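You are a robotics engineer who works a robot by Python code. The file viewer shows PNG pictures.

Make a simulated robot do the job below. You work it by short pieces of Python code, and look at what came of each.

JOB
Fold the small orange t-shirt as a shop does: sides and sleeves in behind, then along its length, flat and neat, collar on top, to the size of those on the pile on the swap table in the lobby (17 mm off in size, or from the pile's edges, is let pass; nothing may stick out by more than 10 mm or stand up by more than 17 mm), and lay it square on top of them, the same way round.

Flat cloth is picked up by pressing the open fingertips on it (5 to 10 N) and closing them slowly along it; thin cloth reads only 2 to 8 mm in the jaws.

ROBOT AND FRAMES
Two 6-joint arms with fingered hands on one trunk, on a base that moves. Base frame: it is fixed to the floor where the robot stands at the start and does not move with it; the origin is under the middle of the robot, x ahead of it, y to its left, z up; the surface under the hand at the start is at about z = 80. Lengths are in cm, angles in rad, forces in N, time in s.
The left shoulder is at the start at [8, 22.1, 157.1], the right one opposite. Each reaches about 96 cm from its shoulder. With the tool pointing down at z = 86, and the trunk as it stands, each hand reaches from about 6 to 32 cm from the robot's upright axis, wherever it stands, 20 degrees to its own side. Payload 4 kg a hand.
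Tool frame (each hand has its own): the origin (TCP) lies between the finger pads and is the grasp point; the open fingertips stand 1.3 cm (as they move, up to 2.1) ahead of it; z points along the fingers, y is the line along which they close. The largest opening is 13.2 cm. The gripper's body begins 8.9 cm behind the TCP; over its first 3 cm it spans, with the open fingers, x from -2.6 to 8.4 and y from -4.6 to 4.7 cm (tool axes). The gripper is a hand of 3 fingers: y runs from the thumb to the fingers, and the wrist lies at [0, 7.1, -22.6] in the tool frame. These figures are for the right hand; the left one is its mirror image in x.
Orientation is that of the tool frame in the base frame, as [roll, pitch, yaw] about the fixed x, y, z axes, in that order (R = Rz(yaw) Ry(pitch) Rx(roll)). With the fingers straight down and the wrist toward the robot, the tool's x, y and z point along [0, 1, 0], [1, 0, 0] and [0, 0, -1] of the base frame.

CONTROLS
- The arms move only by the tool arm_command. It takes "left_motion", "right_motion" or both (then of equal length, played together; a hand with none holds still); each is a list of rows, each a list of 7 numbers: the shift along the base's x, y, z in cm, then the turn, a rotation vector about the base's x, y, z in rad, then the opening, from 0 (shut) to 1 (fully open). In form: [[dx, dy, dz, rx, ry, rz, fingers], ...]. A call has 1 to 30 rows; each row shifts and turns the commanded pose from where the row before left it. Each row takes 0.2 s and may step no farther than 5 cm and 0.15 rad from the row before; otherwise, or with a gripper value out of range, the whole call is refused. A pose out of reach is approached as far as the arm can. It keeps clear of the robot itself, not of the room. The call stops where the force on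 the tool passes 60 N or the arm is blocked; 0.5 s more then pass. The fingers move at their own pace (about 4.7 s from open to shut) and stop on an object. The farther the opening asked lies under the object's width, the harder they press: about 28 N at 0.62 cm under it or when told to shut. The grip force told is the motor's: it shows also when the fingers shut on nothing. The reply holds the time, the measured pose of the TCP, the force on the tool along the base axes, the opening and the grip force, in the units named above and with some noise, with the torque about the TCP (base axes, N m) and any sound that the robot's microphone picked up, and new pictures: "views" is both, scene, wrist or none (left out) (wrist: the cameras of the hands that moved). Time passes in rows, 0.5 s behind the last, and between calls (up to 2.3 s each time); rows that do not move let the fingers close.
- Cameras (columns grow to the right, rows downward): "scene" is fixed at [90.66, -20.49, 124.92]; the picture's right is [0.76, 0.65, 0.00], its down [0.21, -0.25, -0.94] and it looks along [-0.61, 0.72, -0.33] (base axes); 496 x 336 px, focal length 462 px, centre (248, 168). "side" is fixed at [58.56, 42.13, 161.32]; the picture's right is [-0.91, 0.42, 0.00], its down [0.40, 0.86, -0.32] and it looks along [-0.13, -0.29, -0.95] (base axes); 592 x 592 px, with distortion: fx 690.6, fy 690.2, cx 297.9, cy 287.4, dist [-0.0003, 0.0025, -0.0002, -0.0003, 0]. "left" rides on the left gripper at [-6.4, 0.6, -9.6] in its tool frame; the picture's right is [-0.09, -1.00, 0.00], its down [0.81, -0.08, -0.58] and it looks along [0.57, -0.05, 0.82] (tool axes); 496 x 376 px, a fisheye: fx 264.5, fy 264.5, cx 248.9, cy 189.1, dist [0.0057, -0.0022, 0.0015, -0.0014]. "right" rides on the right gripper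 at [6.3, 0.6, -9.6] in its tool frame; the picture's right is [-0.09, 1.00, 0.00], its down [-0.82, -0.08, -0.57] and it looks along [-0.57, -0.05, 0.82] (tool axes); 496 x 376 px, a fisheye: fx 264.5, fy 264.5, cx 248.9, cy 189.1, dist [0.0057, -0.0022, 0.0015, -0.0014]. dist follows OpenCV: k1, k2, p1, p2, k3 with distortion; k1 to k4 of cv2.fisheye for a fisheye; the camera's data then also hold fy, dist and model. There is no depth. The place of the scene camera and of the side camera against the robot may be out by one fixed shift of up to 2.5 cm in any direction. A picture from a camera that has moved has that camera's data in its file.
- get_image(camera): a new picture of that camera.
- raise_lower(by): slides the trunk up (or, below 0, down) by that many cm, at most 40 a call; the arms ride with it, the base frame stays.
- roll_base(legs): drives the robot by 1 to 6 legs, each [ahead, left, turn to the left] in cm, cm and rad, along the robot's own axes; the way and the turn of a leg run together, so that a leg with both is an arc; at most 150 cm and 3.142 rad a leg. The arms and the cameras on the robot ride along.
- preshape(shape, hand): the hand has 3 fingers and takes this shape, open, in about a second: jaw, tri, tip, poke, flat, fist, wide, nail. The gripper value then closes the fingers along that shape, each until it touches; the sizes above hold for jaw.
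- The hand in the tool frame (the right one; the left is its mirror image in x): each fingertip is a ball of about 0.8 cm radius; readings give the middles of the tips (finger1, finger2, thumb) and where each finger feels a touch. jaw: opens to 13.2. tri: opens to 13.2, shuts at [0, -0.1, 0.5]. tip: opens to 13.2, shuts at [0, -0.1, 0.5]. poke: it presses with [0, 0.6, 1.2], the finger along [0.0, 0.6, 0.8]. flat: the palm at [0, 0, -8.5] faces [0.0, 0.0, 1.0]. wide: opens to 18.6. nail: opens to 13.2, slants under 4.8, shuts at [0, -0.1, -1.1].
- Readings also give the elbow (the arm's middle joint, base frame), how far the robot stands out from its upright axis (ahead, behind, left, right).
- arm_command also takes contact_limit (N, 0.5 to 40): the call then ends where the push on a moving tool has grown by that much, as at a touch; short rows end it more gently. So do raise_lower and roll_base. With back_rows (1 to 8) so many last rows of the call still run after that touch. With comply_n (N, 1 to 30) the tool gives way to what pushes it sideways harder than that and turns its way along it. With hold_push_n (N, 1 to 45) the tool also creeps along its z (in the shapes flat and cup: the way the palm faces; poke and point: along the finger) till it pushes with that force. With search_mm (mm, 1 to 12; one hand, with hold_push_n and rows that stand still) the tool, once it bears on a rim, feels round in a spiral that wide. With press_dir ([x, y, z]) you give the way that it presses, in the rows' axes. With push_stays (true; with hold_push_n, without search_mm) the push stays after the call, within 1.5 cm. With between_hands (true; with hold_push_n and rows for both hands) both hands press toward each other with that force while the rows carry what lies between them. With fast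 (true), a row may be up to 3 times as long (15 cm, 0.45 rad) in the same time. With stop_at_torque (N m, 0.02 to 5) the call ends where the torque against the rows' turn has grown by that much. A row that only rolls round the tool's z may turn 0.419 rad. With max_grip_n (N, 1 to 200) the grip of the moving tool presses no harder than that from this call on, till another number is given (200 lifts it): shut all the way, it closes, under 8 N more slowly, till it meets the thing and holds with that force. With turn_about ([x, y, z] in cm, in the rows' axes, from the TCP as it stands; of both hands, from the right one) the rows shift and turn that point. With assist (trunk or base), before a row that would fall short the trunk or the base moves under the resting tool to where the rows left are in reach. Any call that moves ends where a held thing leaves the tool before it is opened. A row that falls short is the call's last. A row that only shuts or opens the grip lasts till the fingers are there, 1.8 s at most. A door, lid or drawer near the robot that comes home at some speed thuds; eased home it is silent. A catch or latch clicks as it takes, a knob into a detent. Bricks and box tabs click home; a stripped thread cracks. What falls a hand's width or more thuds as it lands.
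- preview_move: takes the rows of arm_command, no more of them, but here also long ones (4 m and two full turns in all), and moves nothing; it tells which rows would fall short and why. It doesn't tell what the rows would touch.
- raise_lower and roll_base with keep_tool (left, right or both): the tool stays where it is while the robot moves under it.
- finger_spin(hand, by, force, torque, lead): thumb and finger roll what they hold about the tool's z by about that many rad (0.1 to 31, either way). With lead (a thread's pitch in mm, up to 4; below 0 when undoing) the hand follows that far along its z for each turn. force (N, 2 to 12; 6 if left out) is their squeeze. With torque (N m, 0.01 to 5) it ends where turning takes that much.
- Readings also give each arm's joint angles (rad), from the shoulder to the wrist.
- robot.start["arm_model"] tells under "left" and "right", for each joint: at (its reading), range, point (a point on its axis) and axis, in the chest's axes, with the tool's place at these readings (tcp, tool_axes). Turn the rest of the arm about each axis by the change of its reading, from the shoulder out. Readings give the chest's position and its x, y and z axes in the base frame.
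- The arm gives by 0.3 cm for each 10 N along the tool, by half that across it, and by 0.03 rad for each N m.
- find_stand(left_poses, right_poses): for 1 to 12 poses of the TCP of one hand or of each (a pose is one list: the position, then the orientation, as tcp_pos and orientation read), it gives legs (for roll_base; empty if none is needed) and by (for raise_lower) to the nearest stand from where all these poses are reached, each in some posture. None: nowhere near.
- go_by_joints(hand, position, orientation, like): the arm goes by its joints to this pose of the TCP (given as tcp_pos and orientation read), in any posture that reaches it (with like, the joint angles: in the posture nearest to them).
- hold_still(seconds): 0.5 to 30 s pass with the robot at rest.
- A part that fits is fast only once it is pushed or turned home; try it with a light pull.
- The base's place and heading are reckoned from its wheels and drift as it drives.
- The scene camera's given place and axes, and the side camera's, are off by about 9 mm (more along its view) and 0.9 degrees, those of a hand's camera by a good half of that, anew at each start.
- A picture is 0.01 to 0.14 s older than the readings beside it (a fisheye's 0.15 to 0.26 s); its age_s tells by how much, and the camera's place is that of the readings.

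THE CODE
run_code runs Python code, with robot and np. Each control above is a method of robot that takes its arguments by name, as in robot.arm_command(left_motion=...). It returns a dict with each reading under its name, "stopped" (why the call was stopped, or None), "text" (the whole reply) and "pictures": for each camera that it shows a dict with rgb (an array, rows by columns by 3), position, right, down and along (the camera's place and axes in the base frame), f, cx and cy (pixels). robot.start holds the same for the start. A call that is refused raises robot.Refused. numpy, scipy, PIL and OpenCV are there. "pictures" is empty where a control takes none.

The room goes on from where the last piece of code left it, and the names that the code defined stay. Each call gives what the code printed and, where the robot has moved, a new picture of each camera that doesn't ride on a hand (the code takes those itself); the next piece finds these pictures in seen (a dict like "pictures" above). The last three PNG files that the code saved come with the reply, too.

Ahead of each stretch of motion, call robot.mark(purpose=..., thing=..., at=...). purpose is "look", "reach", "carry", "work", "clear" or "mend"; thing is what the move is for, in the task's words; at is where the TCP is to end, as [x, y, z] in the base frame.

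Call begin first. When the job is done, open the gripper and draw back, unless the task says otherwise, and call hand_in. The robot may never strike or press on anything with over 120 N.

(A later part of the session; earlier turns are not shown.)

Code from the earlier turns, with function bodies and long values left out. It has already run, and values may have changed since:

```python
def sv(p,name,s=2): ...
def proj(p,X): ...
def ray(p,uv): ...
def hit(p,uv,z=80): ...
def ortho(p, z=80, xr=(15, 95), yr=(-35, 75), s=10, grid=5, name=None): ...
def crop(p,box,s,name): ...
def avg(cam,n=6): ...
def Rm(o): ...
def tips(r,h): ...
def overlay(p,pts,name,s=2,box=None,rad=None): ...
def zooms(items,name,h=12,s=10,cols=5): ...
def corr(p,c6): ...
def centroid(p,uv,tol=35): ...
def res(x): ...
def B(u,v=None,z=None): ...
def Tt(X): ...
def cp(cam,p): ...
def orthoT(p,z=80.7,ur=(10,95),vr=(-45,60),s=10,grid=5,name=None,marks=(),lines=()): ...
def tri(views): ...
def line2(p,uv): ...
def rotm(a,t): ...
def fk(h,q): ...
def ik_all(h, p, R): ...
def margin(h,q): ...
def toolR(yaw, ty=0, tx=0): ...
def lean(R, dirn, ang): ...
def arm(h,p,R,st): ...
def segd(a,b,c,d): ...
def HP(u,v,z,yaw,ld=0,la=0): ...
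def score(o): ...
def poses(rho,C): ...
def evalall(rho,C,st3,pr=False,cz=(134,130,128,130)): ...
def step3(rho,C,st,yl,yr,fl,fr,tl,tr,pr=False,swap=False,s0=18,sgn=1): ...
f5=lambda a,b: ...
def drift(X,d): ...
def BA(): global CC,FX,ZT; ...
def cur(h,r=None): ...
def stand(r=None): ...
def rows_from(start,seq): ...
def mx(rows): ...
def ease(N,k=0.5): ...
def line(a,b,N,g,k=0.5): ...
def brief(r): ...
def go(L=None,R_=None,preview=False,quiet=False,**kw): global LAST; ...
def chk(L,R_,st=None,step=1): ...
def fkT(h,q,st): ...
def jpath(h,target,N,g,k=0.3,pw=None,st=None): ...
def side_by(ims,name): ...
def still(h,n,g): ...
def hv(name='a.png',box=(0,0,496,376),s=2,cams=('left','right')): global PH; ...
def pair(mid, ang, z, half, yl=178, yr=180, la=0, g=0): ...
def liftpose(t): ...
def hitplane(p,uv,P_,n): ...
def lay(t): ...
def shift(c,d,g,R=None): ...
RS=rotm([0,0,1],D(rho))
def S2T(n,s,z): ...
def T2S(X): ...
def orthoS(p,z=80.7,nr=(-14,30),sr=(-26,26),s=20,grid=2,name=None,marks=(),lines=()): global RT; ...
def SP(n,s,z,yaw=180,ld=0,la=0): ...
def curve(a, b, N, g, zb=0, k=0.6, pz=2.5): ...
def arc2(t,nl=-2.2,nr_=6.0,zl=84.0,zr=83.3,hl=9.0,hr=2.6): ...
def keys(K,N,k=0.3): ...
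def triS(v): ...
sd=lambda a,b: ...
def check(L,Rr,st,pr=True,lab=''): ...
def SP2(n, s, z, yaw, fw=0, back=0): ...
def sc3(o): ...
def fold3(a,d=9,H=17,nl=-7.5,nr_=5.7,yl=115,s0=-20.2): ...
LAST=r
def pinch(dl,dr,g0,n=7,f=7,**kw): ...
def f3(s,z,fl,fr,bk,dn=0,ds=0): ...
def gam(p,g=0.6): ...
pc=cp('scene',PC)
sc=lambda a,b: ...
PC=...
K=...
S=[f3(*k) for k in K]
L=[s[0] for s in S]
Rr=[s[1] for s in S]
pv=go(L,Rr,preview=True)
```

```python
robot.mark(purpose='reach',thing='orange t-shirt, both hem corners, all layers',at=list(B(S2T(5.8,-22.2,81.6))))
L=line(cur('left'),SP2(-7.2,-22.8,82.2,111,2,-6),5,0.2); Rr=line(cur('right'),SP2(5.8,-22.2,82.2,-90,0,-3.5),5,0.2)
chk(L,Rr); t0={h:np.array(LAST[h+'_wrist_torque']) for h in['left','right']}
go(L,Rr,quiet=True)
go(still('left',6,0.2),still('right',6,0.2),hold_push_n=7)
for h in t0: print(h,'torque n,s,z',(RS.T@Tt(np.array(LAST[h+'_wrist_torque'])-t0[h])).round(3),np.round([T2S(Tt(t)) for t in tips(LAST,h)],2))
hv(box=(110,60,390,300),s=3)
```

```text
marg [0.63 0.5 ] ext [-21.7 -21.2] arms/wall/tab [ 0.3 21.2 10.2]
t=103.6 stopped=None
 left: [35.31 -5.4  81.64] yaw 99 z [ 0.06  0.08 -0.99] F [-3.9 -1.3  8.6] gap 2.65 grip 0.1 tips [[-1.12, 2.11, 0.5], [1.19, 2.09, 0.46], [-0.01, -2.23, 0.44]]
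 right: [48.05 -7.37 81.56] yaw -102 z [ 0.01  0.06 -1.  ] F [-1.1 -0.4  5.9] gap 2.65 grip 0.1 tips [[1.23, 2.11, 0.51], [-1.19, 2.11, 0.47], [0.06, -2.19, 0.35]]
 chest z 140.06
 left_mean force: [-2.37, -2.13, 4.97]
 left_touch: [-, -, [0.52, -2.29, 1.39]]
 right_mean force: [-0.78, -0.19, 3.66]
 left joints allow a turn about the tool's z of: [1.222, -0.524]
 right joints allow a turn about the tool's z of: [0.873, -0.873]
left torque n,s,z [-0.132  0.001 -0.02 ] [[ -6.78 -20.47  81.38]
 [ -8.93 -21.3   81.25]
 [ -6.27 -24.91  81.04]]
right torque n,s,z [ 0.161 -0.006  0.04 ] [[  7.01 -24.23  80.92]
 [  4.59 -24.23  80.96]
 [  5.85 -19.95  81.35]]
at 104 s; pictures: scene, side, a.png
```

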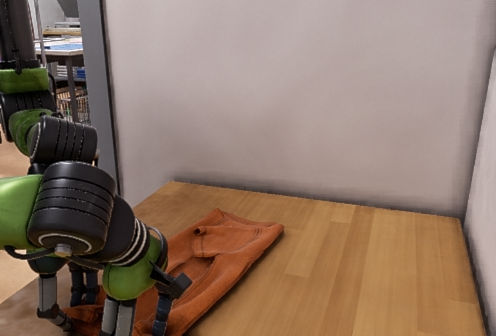

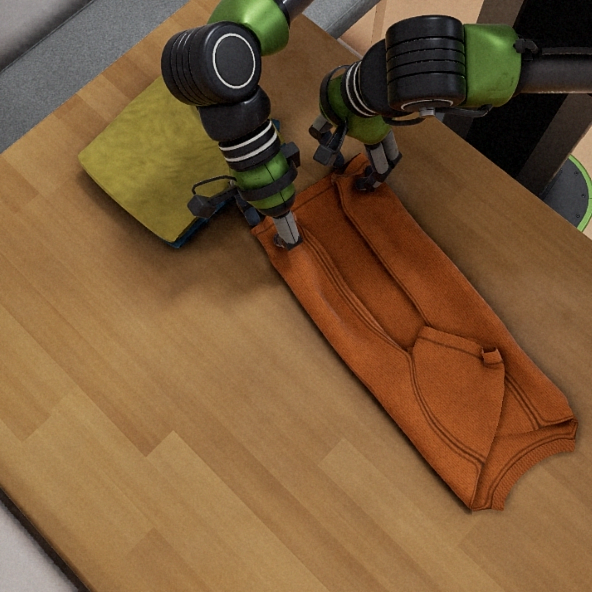

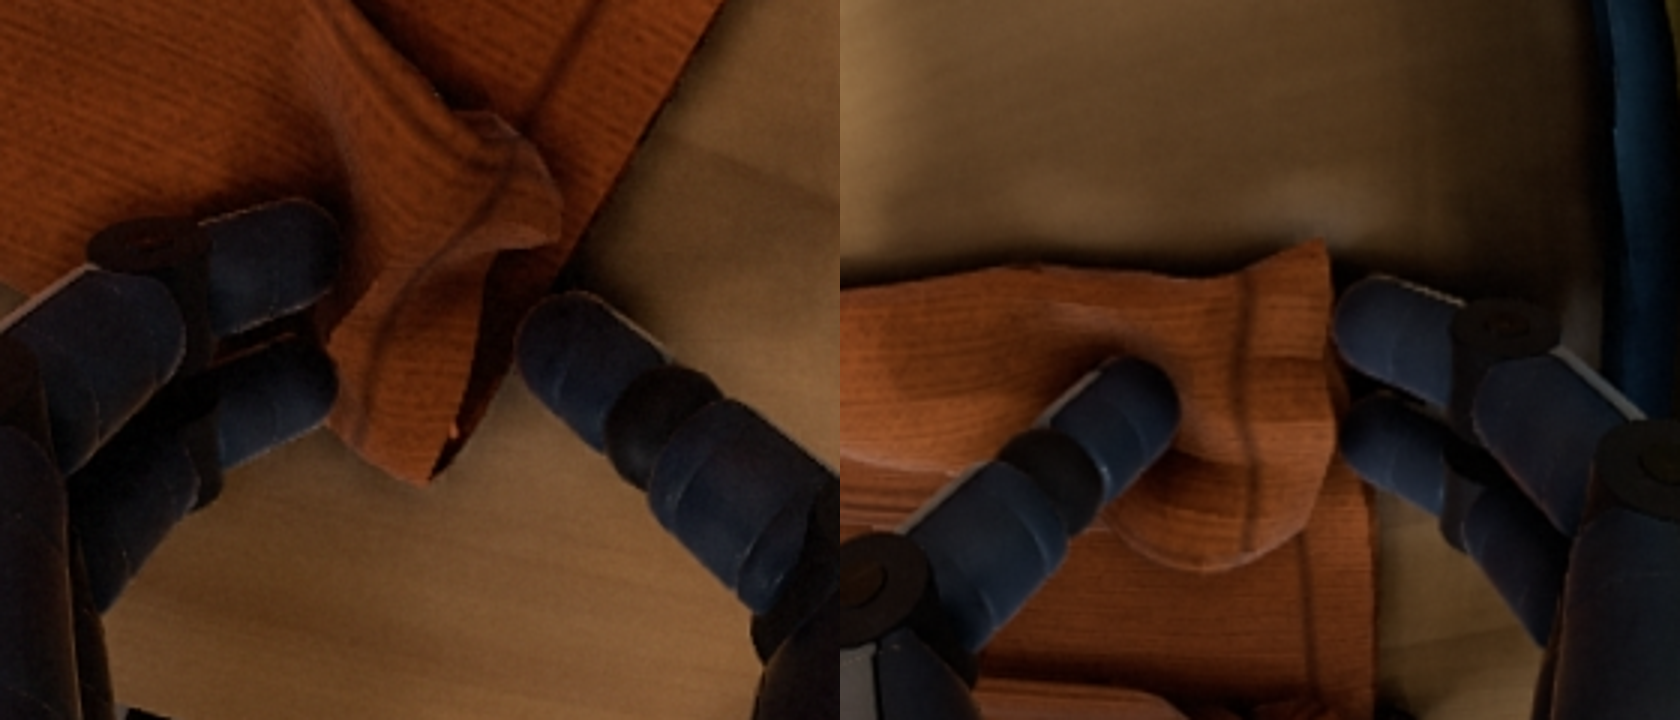

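```python
l0=T2S(cur('left')[0]); r0=T2S(cur('right')[0])
gs=[0.2,0.175,0.15,0.125,0.1,0.07,0.04,0,0,0]; ds=[0.2,0.5,0.8,1.1,1.4,1.7,1.9,2.0,2.0,2.0]
bl=[-6,-6,-6.5,-7,-8,-9,-10,-10,-10,-10]; br=[-6,-7,-7.5,-8,-9,-10,-11,-12,-12,-12]
L=[SP2(l0[0],l0[1]+d,l0[2],111,2,b)+(g,) for d,b,g in zip(ds,bl,gs)]; Rr=[SP2(r0[0],r0[1]+d,r0[2],-90,0,b)+(g,) for d,b,g in zip(ds,br,gs)]
chk(L,Rr); go(L,Rr,hold_push_n=7,max_grip_n=16); hv()
PS=avg('side',3); orthoS(cp('side',PS),z=81,name='b.png')
```

```text
marg [0.65 0.58] ext [-21.1 -19.8] arms/wall/tab [ 0.3 21.2  9.4]
t=106.0 stopped=None
 left: [35.76 -3.38 81.4 ] yaw 99 z [ 0.07  0.17 -0.98] F [-1.8 -3.   6.2] gap 1.11 grip 15.6 tips [[-1.16, 0.92, 0.39], [1.25, 0.89, 0.24], [-0.02, -0.81, 0.16]]
 right: [48.54 -5.43 81.25] yaw -102 z [ 0.05  0.2  -0.98] F [-0.6 -1.4  4.9] gap 1.3 grip 16.1 tips [[1.17, 0.87, 0.37], [-1.17, 0.83, 0.3], [0.06, -0.81, -0.02]]
 chest z 140.06
 left_mean force: [-0.63, -3.3, 5.8]
 right_mean force: [-0.16, -1.23, 4.93]
 left joints allow a turn about the tool's z of: [1.222, -0.524]
 right joints allow a turn about the tool's z of: [0.873, -1.047]
at 106 s; pictures: scene, side, a.png, b.png
```

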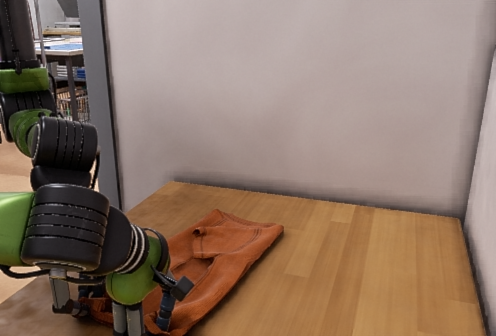

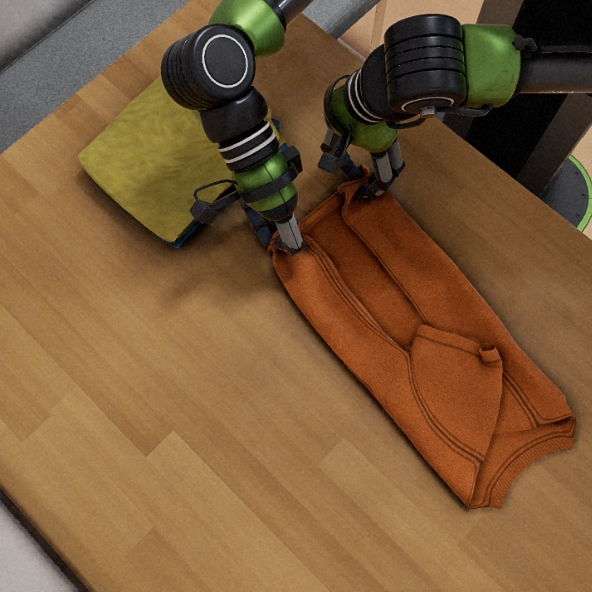

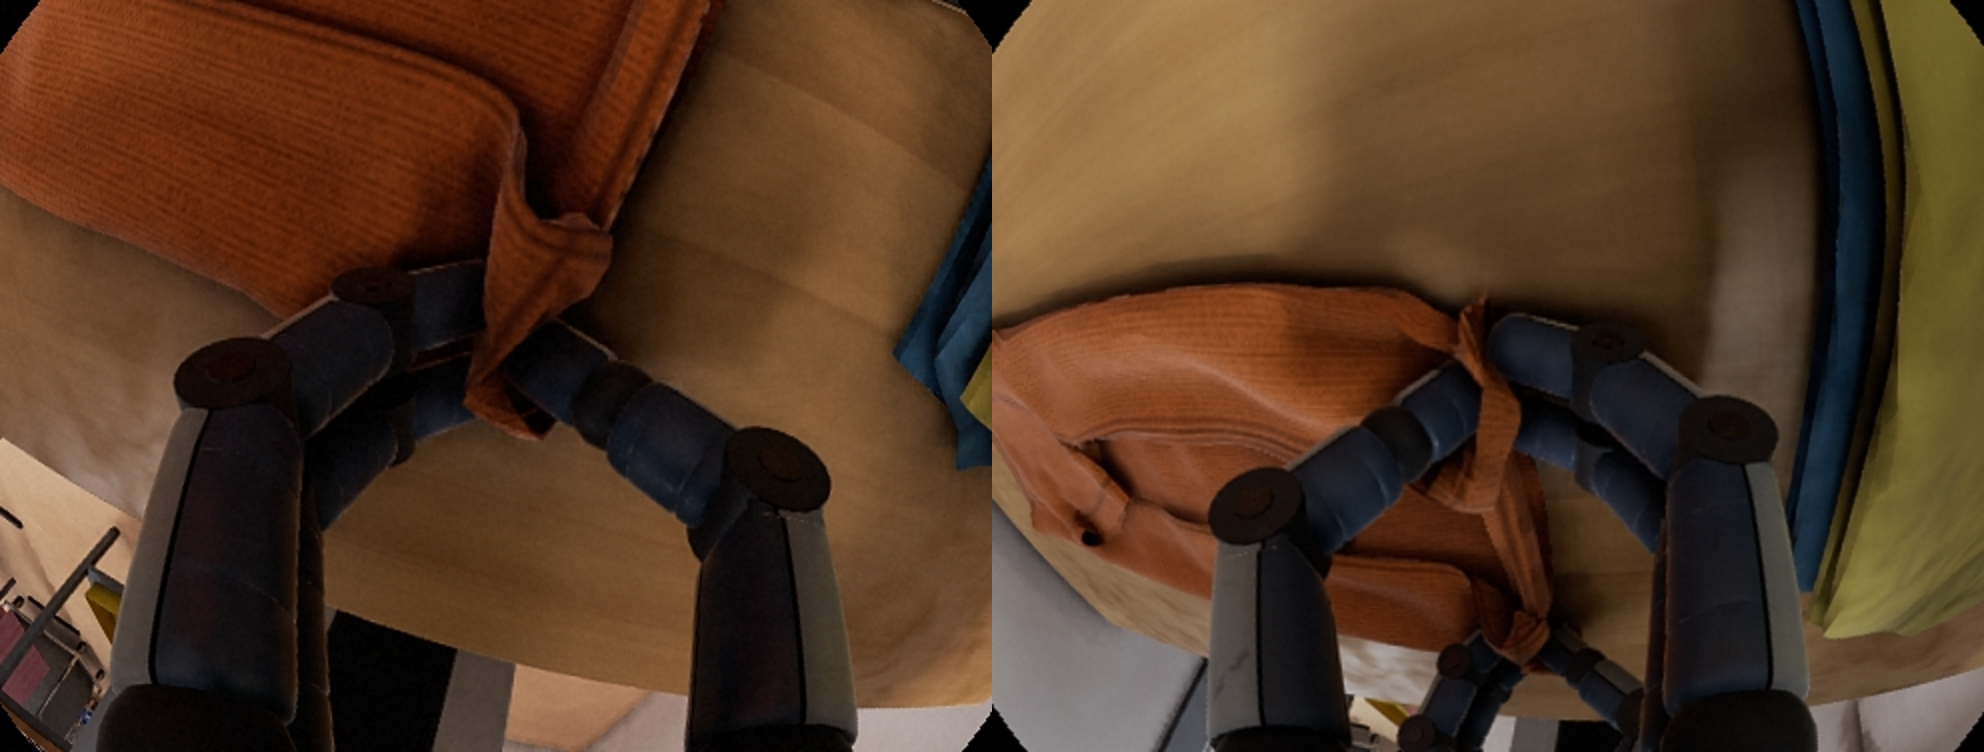

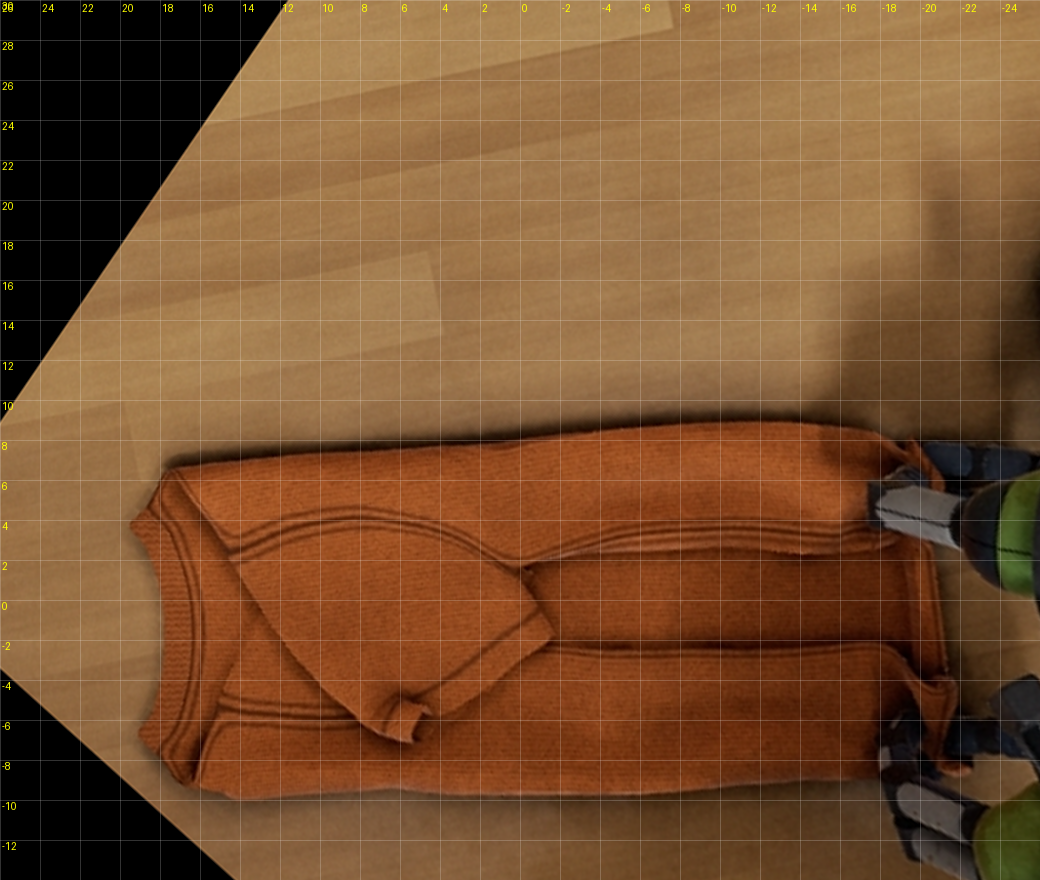

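```python
robot.mark(purpose='work',thing='orange t-shirt: fold along its length, hem to collar',at=list(B(S2T(5,13.8,84.6))))
l0=T2S(cur('left')[0]); r0=T2S(cur('right')[0]); print(l0,r0)
def f3(s,z,fl,fr,bk,dn=0,ds=0,g=0):
    return SP2(l0[0]+dn-0.05,s+l0[1]-r0[1]+ds,z,111,fl,bk)+(g,),SP2(r0[0]+dn+0.05,s-ds,z,-90,fr,bk)+(g,)
K=keys([(r0[1],81.35,2,0,-11,0),(-18.9,86,6,1,-8,0),(-15.5,91,10,2,-3,-0.1),(-10,95,13,3,2,-0.2),(-4,96.5,15,3,6,-0.3)],16,0.6)
S=[f3(*k) for k in K]; L=[s[0] for s in S]; Rr=[s[1] for s in S]
chk(L,Rr); pv=go(L,Rr,preview=True)
if 'every row' in pv['text']:
    go(L,Rr); hv(); PS=avg('side',3); orthoS(cp('side',PS),z=81,name='b.png')
    PC=avg('scene',6); crop(PC,(100,155,300,295),5,'c.png')
```

```text
[ -7.06943236 -20.80880044  81.4       ] [  5.85516302 -20.15287802  81.25      ]
marg [0.26 0.4 ] ext [-21.7 -20.1] arms/wall/tab [ 0.5 20.   9.8]
{'left_motion': (np.float64(2.33), np.float64(0.038)), 'right_motion': (np.float64(2.33), np.float64(0.031))}
every row is in reach
left fingertips at the last pose, as now bent (base frame): [[32.2, 27.2, 95.8], [30.2, 26.0, 95.5], [32.0, 25.2, 96.2]]
right fingertips at the last pose, as now bent (base frame): [[45.6, 27.9, 96.0], [43.3, 27.4, 95.9], [44.2, 29.3, 96.1]]
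t=109.9 stopped=None
 left: [38.78 12.67 96.16] yaw 99 z [ 0.23 -0.15 -0.96] F [-2.6 -1.5 -1.8] gap 0.86 grip 15.9 tips [[-1.22, 0.8, 0.37], [1.21, 0.87, 0.36], [-0.05, -0.67, 0.13]]
 right: [51.59 10.55 96.19] yaw -102 z [ 0.02 -0.11 -0.99] F [-0.4 -0.5 -0.1] gap 0.8 grip 15.9 tips [[1.2, 0.68, 0.34], [-1.22, 0.87, 0.36], [0.01, -0.69, 0.07]]
 chest z 140.05
 left joints allow a turn about the tool's z of: [0.524, -1.047]
 right joints allow a turn about the tool's z of: [0.524, -0.698]
at 110 s; pictures: scene, side, a.png, b.png, c.png
```

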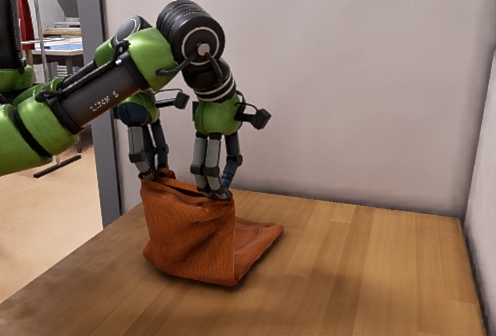

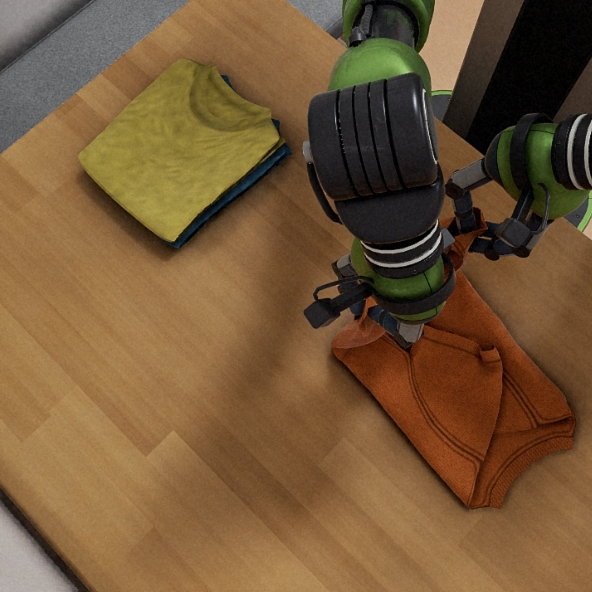

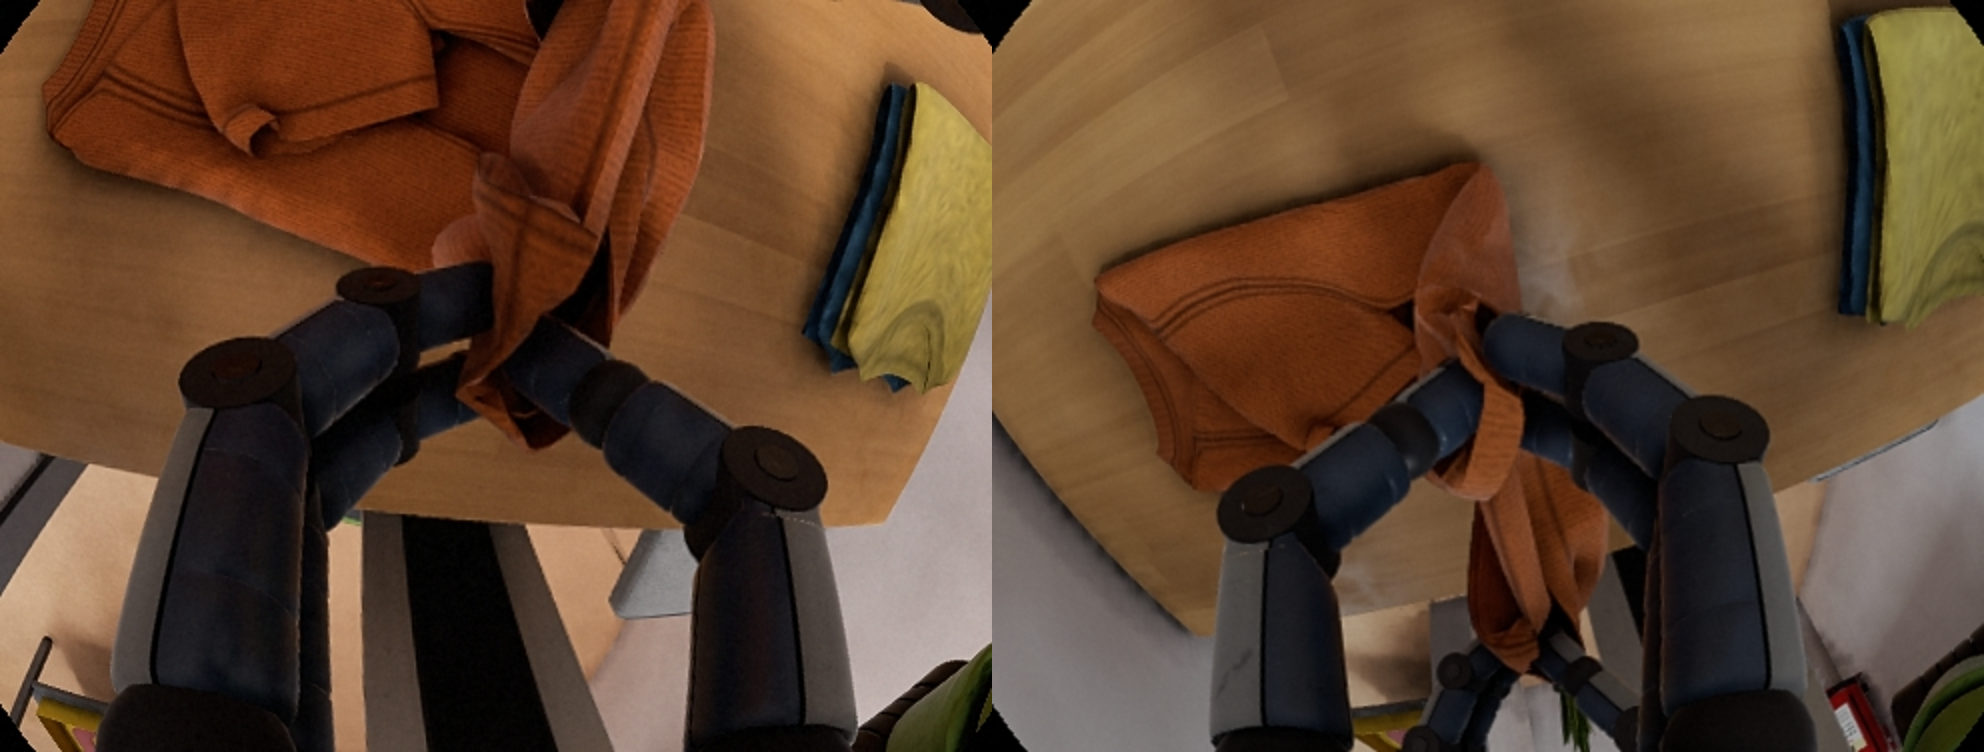

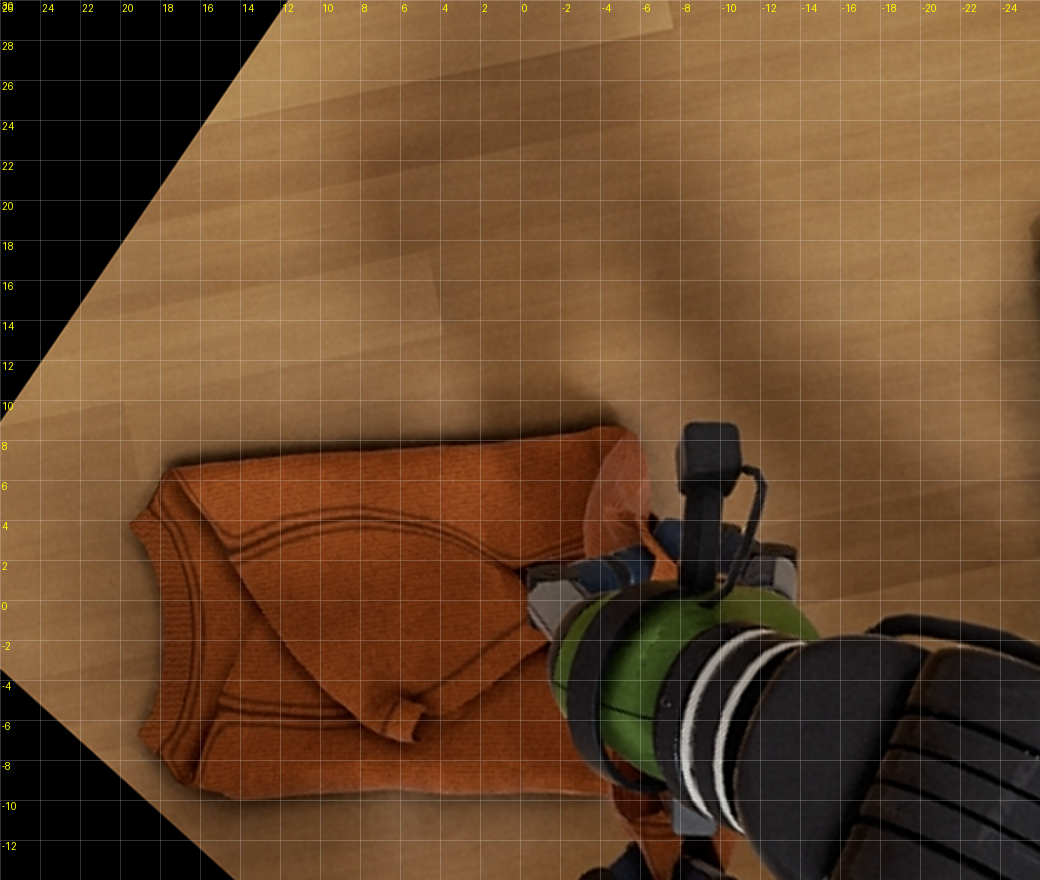

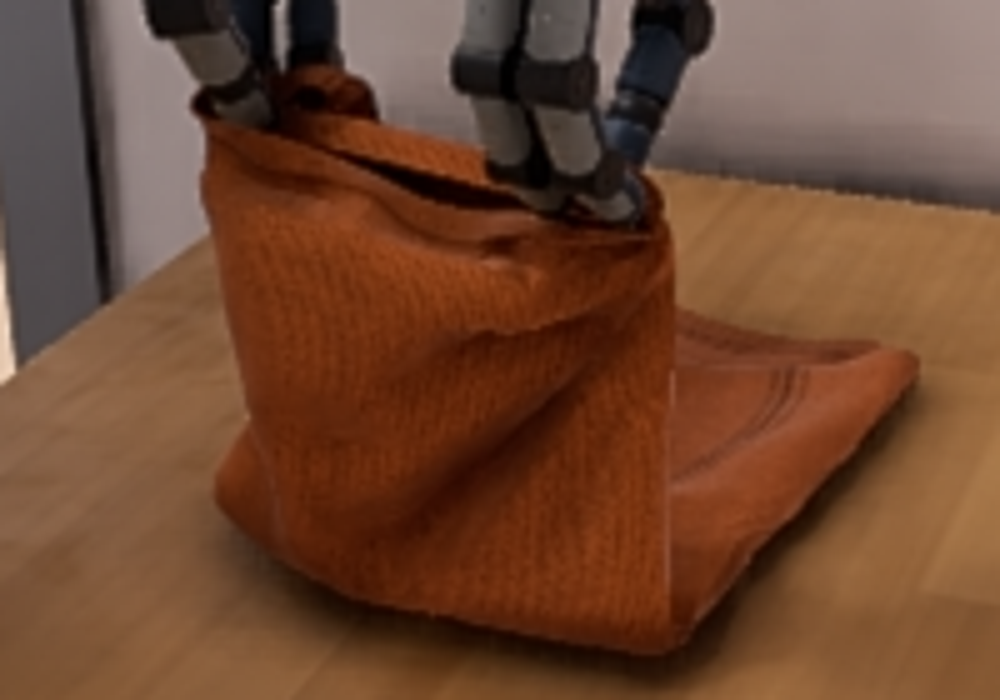

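```python
K=keys([(-4,96.2,15,3,6,-0.3),(2.5,95.4,15,3,8,-0.5),(7.8,92.4,14,2,9,-0.7),(11,88.8,12,1,9,-0.85),(12.6,86,11,0,9,-0.9)],14,0.6)
S=[f3(*k) for k in K]; L=[s[0] for s in S]; Rr=[s[1] for s in S]
chk(L,Rr); pv=go(L,Rr,preview=True)
def look3(sr=(-7,24),nr=(-14,12)):
    global PS,PC
    hv(); PS=avg('side',3); PC=avg('scene',6)
    side_by([orthoS(cp('side',PS),z=81.3,nr=nr,sr=sr,s=22,grid=1),orthoS(cp('right',PH['right']),z=81.3,nr=nr,sr=sr,s=22,grid=1),orthoS(cp('scene',PC),z=81.3,nr=nr,sr=sr,s=22,grid=1)],'b.png')
    crop(PC,(130,165,310,290),6,'c.png')
if 'every row' in pv['text']:
    go(L,Rr); look3()
```

```text
marg [0.13 0.42] ext [-22.3  -3. ] arms/wall/tab [ 2.2  5.2 13.7]
{'left_motion': (np.float64(2.36), np.float64(0.015)), 'right_motion': (np.float64(2.36), np.float64(0.013))}
every row is in reach
left fingertips at the last pose, as now bent (base frame): [[29.0, 43.2, 85.6], [27.0, 42.0, 85.4], [28.7, 41.4, 86.0]]
right fingertips at the last pose, as now bent (base frame): [[42.4, 44.2, 85.8], [40.1, 43.6, 85.7], [41.0, 45.4, 85.8]]
t=114.3 stopped=None
 left: [41.61 28.9  85.93] yaw 99 z [ 0.16 -0.19 -0.97] F [-3.1 -1.5 -1.5] gap 0.86 grip 16.3 tips [[-1.22, 0.8, 0.37], [1.21, 0.87, 0.36], [-0.05, -0.67, 0.13]]
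 right: [54.59 26.82 85.98] yaw -102 z [-0.03 -0.16 -0.99] F [-0.6 -0.5  0.7] gap 0.71 grip 16.1 tips [[1.2, 0.68, 0.34], [-1.22, 0.87, 0.36], [0.01, -0.69, 0.07]]
 chest z 140.05
 left joints allow a turn about the tool's z of: [0.175, -1.571]
 right joints allow a turn about the tool's z of: [0.349, -0.524]
at 114 s; pictures: scene, side, a.png, c.png
```

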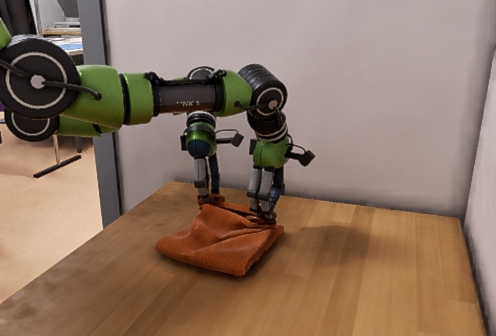

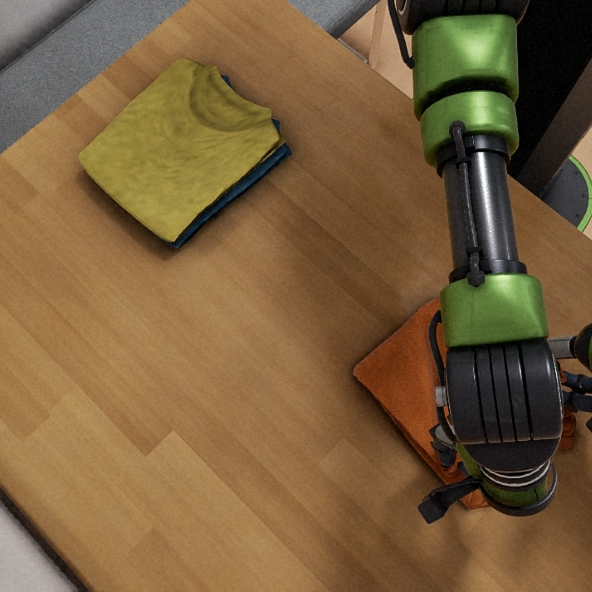

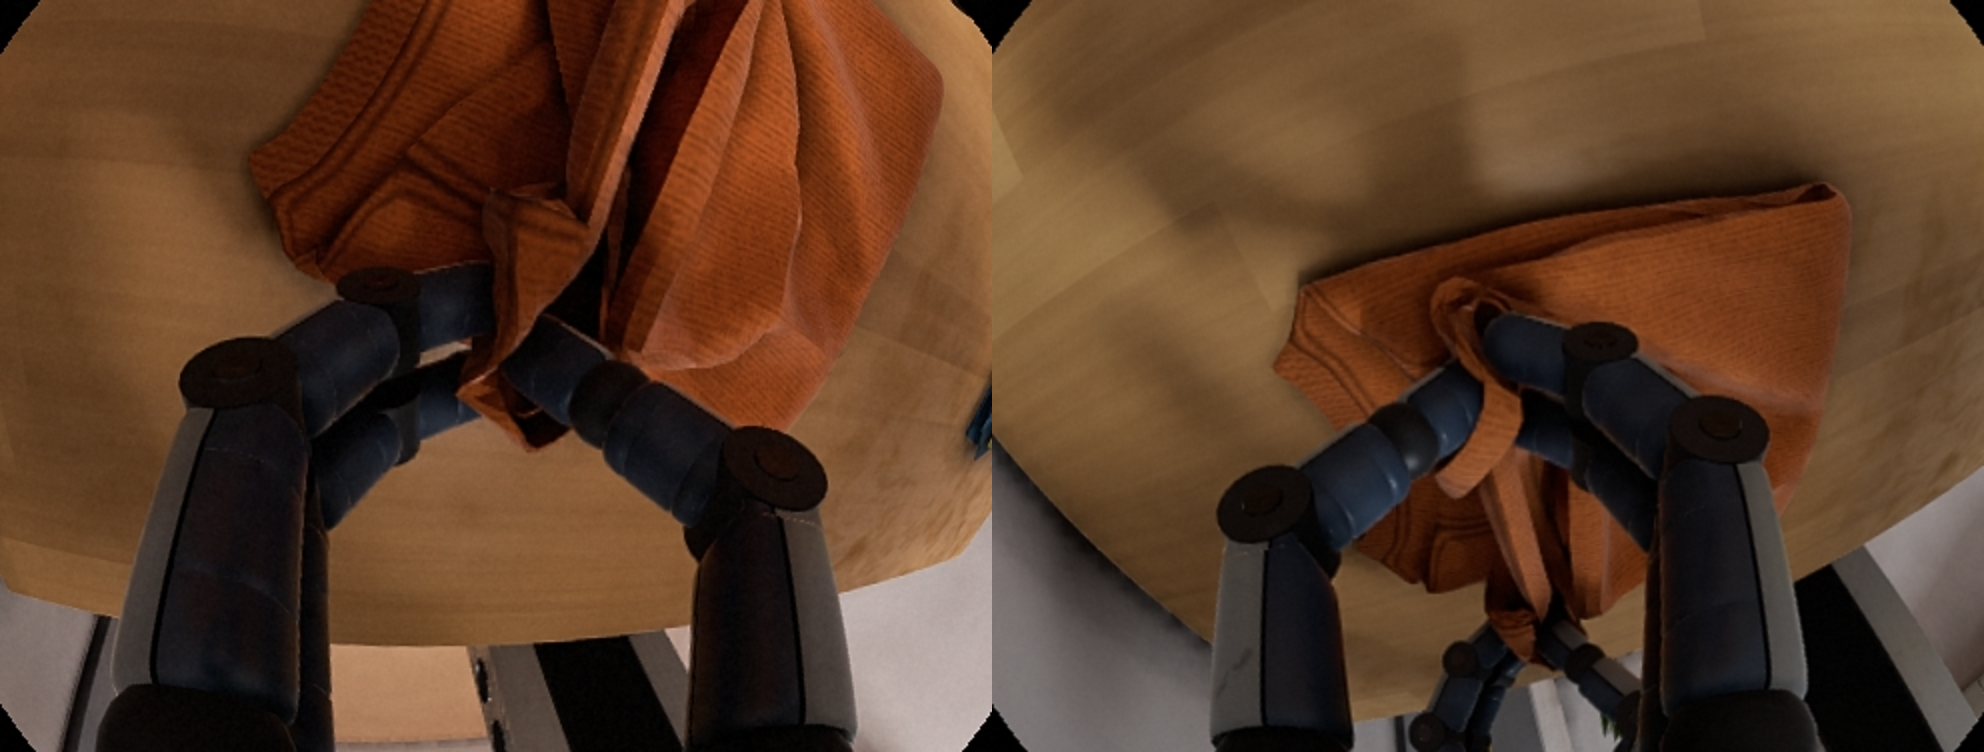

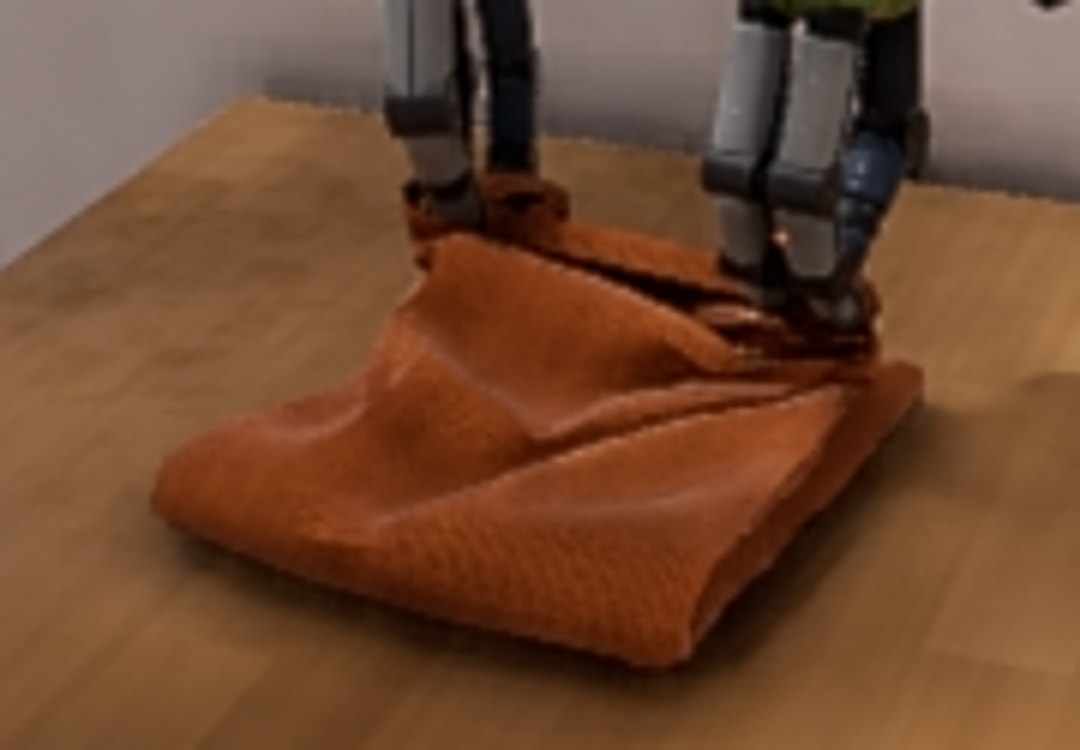

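View /workdir/runs/start0/b.png

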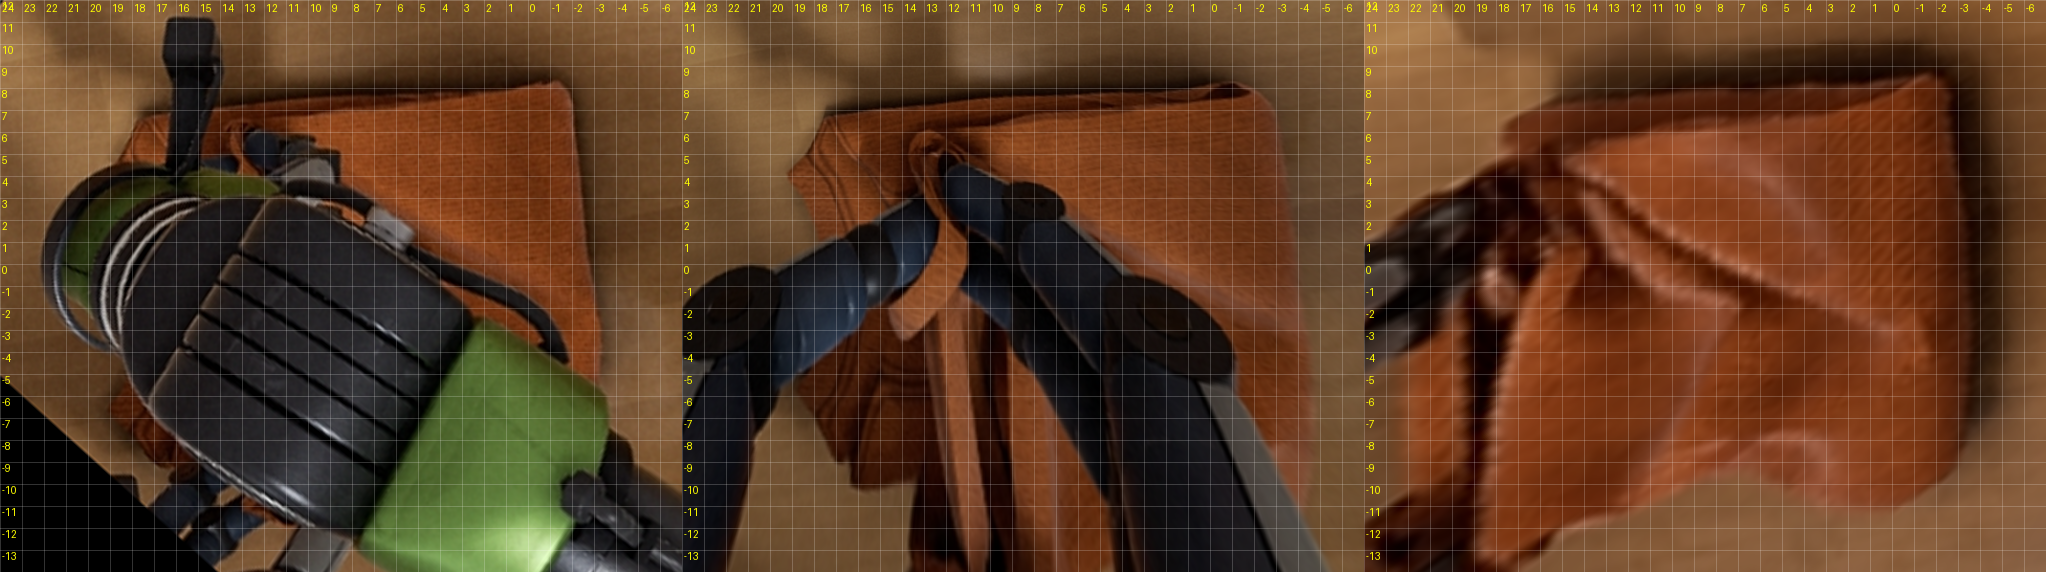

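```python
robot.mark(purpose='clear',thing='orange t-shirt, length fold',at=list(B(S2T(5,17.5,88))))
K=[(12.7,85.2,9,0,7,-0.9,0.15,0),(12.8,84.5,7,0,4,-0.9,0.3,0),(12.8,84.3,6,0,1,-0.9,0.35,0.17),(12.8,84.2,5,0,-2,-0.9,0.35,0.17),(12.9,84.1,5,0,-5,-0.9,0.35,0.17),(13.3,84.0,5,0,-7,-0.9,0.35,0.17),
   (14.2,83.9,5,0,-8,-0.9,0.35,0.17),(15.3,83.9,5,0,-8,-0.9,0.35,0.17),(16.4,83.9,5,0,-8,-0.9,0.35,0.17),(17.5,83.9,5,0,-8,-0.9,0.35,0.17),(18.5,84.0,5,0,-8,-0.9,0.35,0.17),(19.1,84.8,6,0,-8,-0.9,0.35,0.17),(19.2,86.3,7,0,-8,-0.9,0.35,0.17),(18.8,88,8,0,-8,-0.9,0.35,0.17)]
S=[f3(*k) for k in K]; L=[s[0] for s in S]; Rr=[s[1] for s in S]
chk(L,Rr); pv=go(L,Rr,preview=True)
if 'every row' in pv['text']:
    go(L,Rr); look3()
```

```text
marg [0.11 0.53] ext [-21.6  -2. ] arms/wall/tab [ 1.3  5.  11.8]
{'left_motion': (np.float64(1.75), np.float64(0.063)), 'right_motion': (np.float64(1.75), np.float64(0.052))}
every row is in reach
left fingertips at the last pose, as now bent (base frame): [[28.0, 49.8, 87.9], [25.9, 48.6, 87.6], [27.7, 47.8, 87.9]]
right fingertips at the last pose, as now bent (base frame): [[41.4, 50.0, 87.6], [39.1, 49.4, 87.5], [40.0, 51.2, 88.0]]
t=118.2 stopped=None
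 left: [42.98 35.25 87.99] yaw 99 z [ 0.16  0.11 -0.98] F [-2.  -0.7 -1.1] gap 2.27 grip 0.0 tips [[-1.23, 1.89, 0.46], [1.16, 1.88, 0.43], [0.01, -2.01, 0.44]]
 right: [55.69 32.51 87.96] yaw -102 z [ 0.03  0.14 -0.99] F [ 0.1  0.8 -0.9] gap 2.33 grip 0.2 tips [[1.12, 1.84, 0.51], [-1.21, 1.93, 0.47], [-0.04, -2.14, 0.39]]
 chest z 140.05
 left joints allow a turn about the tool's z of: [0.175, -1.571]
 right joints allow a turn about the tool's z of: [0.349, -0.698]
at 118 s; pictures: scene, side, a.png, c.png
```

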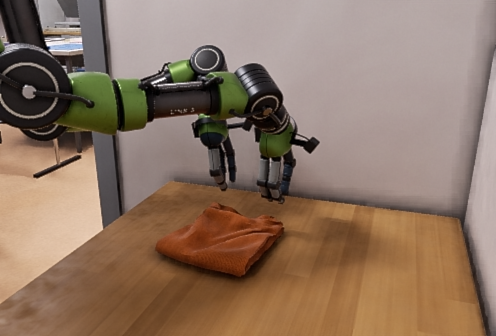

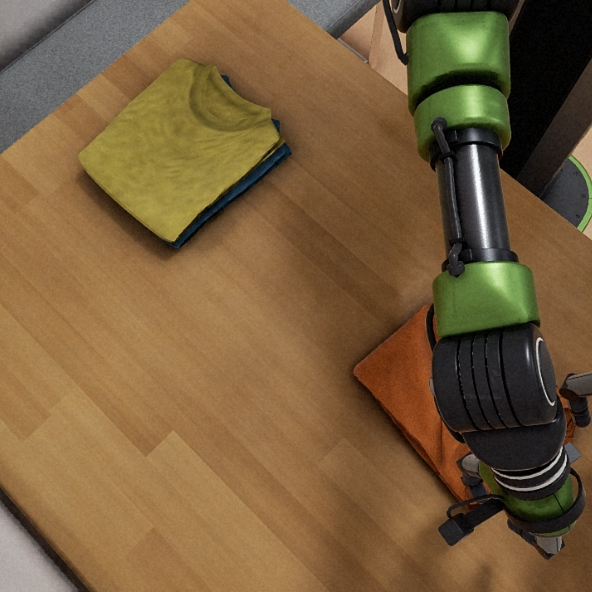

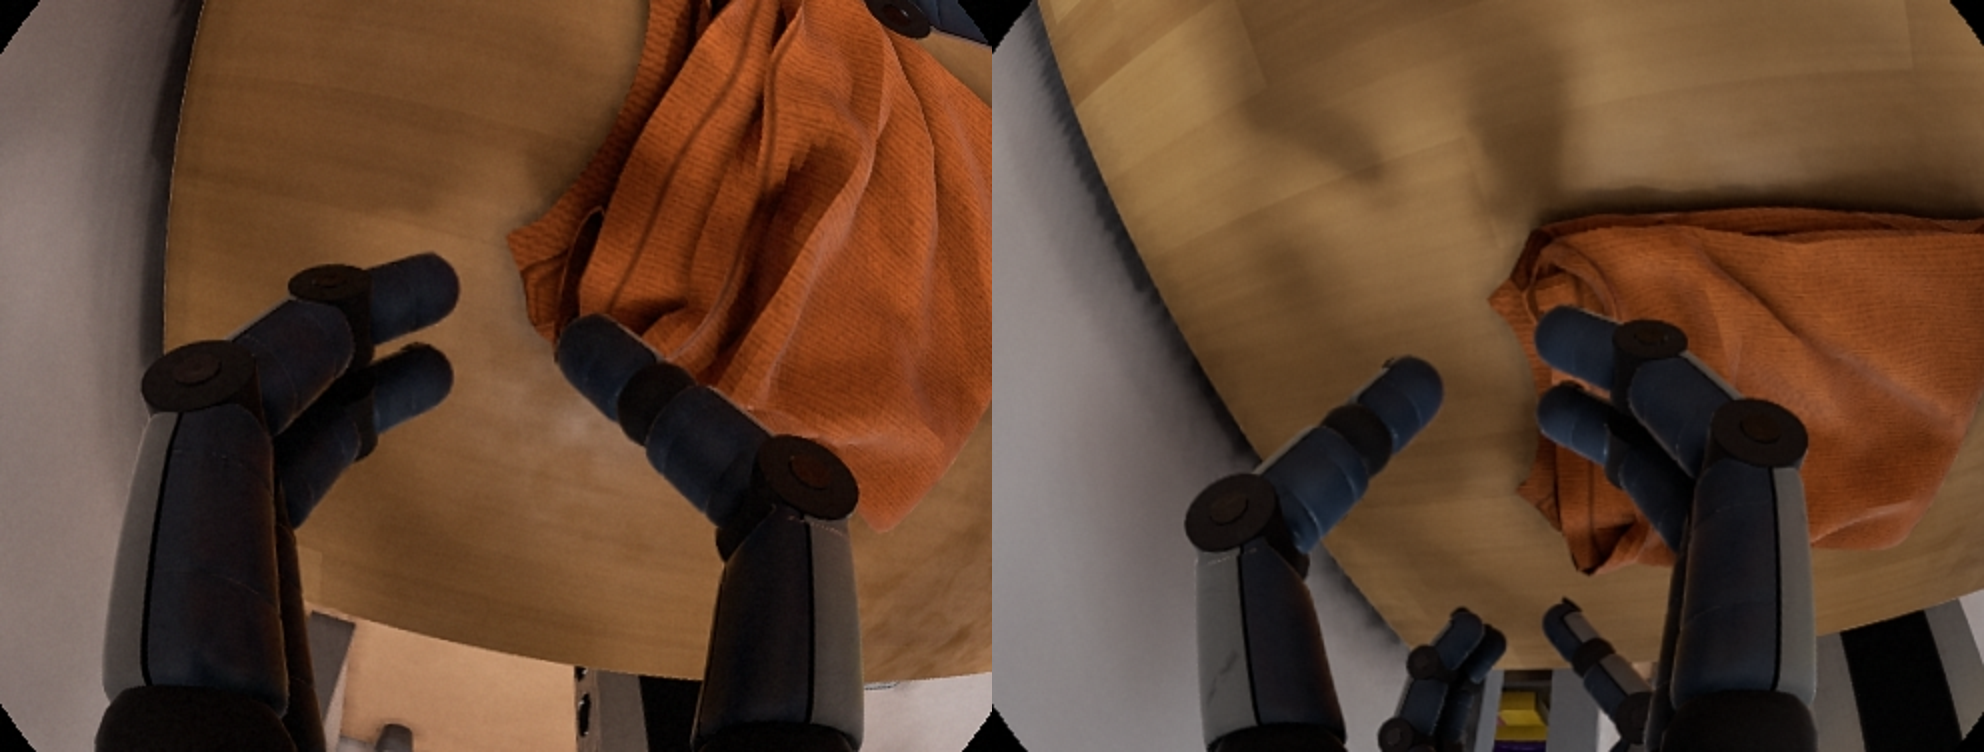

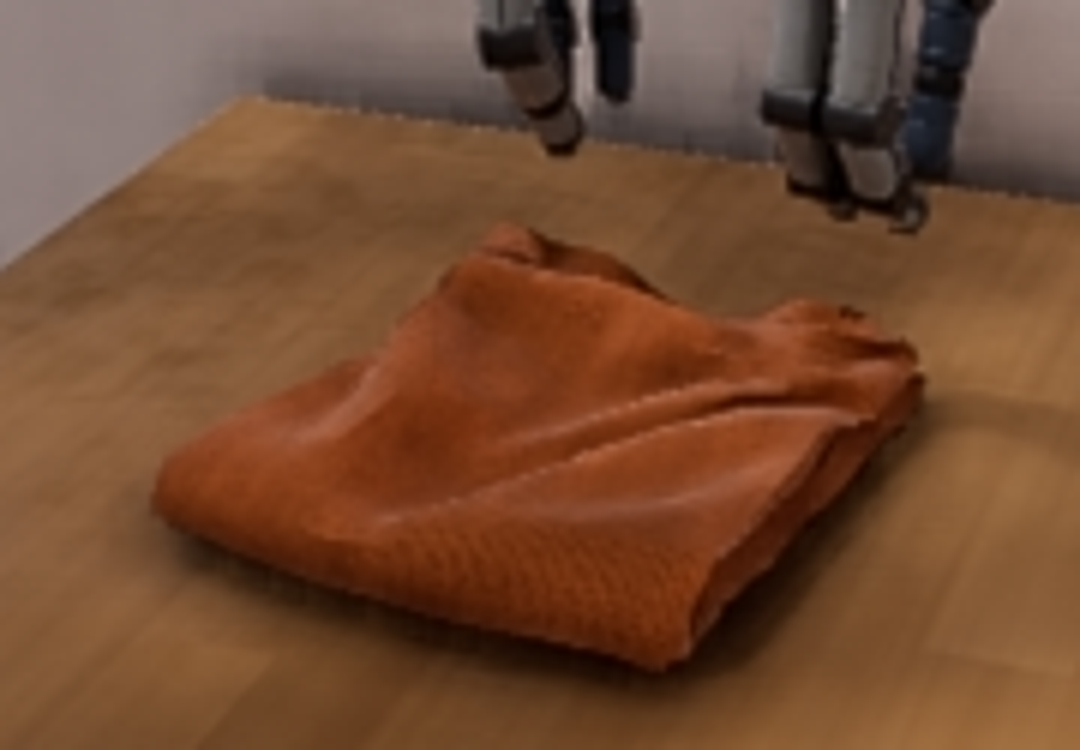

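```python
side_by([orthoS(gam(cp('left',PH['left']),0.8),z=82.6,nr=(-14,11),sr=(-7,22),s=30,grid=1),orthoS(gam(cp('right',PH['right']),0.8),z=82.6,nr=(-14,11),sr=(-7,22),s=30,grid=1)],'a.png')
crop(gam(PH['left'],0.8),(240,0,496,280),4,'b.png'); crop(gam(PH['right'],0.8),(235,90,496,300),4,'c.png')
pc=cp('scene',PC); sc=lambda a,b:(130+a/6-.5,165+b/6-.5)
for nm,uv in [('ruck top near',sc(470,255)),('ruck mid',sc(620,285)),('corner',sc(510,225)),('side hump',sc(400,335))]:
    print(nm,[T2S(Tt(hit(pc,uv,z))).round(1) for z in (83,84,85,86)])
```

```text
ruck top near [array([-9.6, 14.3, 83. ]), array([-8.3, 12.5, 84. ]), array([-7. , 10.7, 85. ]), array([-5.7,  8.9, 86. ])]
ruck mid [array([-3.8, 14.9, 83. ]), array([-2.6, 13.1, 84. ]), array([-1.5, 11.2, 85. ]), array([-0.3,  9.4, 86. ])]
corner [array([-9.9, 17.2, 83. ]), array([-8.6, 15.3, 84. ]), array([-7.3, 13.4, 85. ]), array([-6. , 11.5, 86. ])]
side hump [array([-7.9,  7.9, 83. ]), array([-6.7,  6.2, 84. ]), array([-5.4,  4.6, 85. ]), array([-4.2,  2.9, 86. ])]
at 118 s; pictures: a.png, b.png, c.png
```

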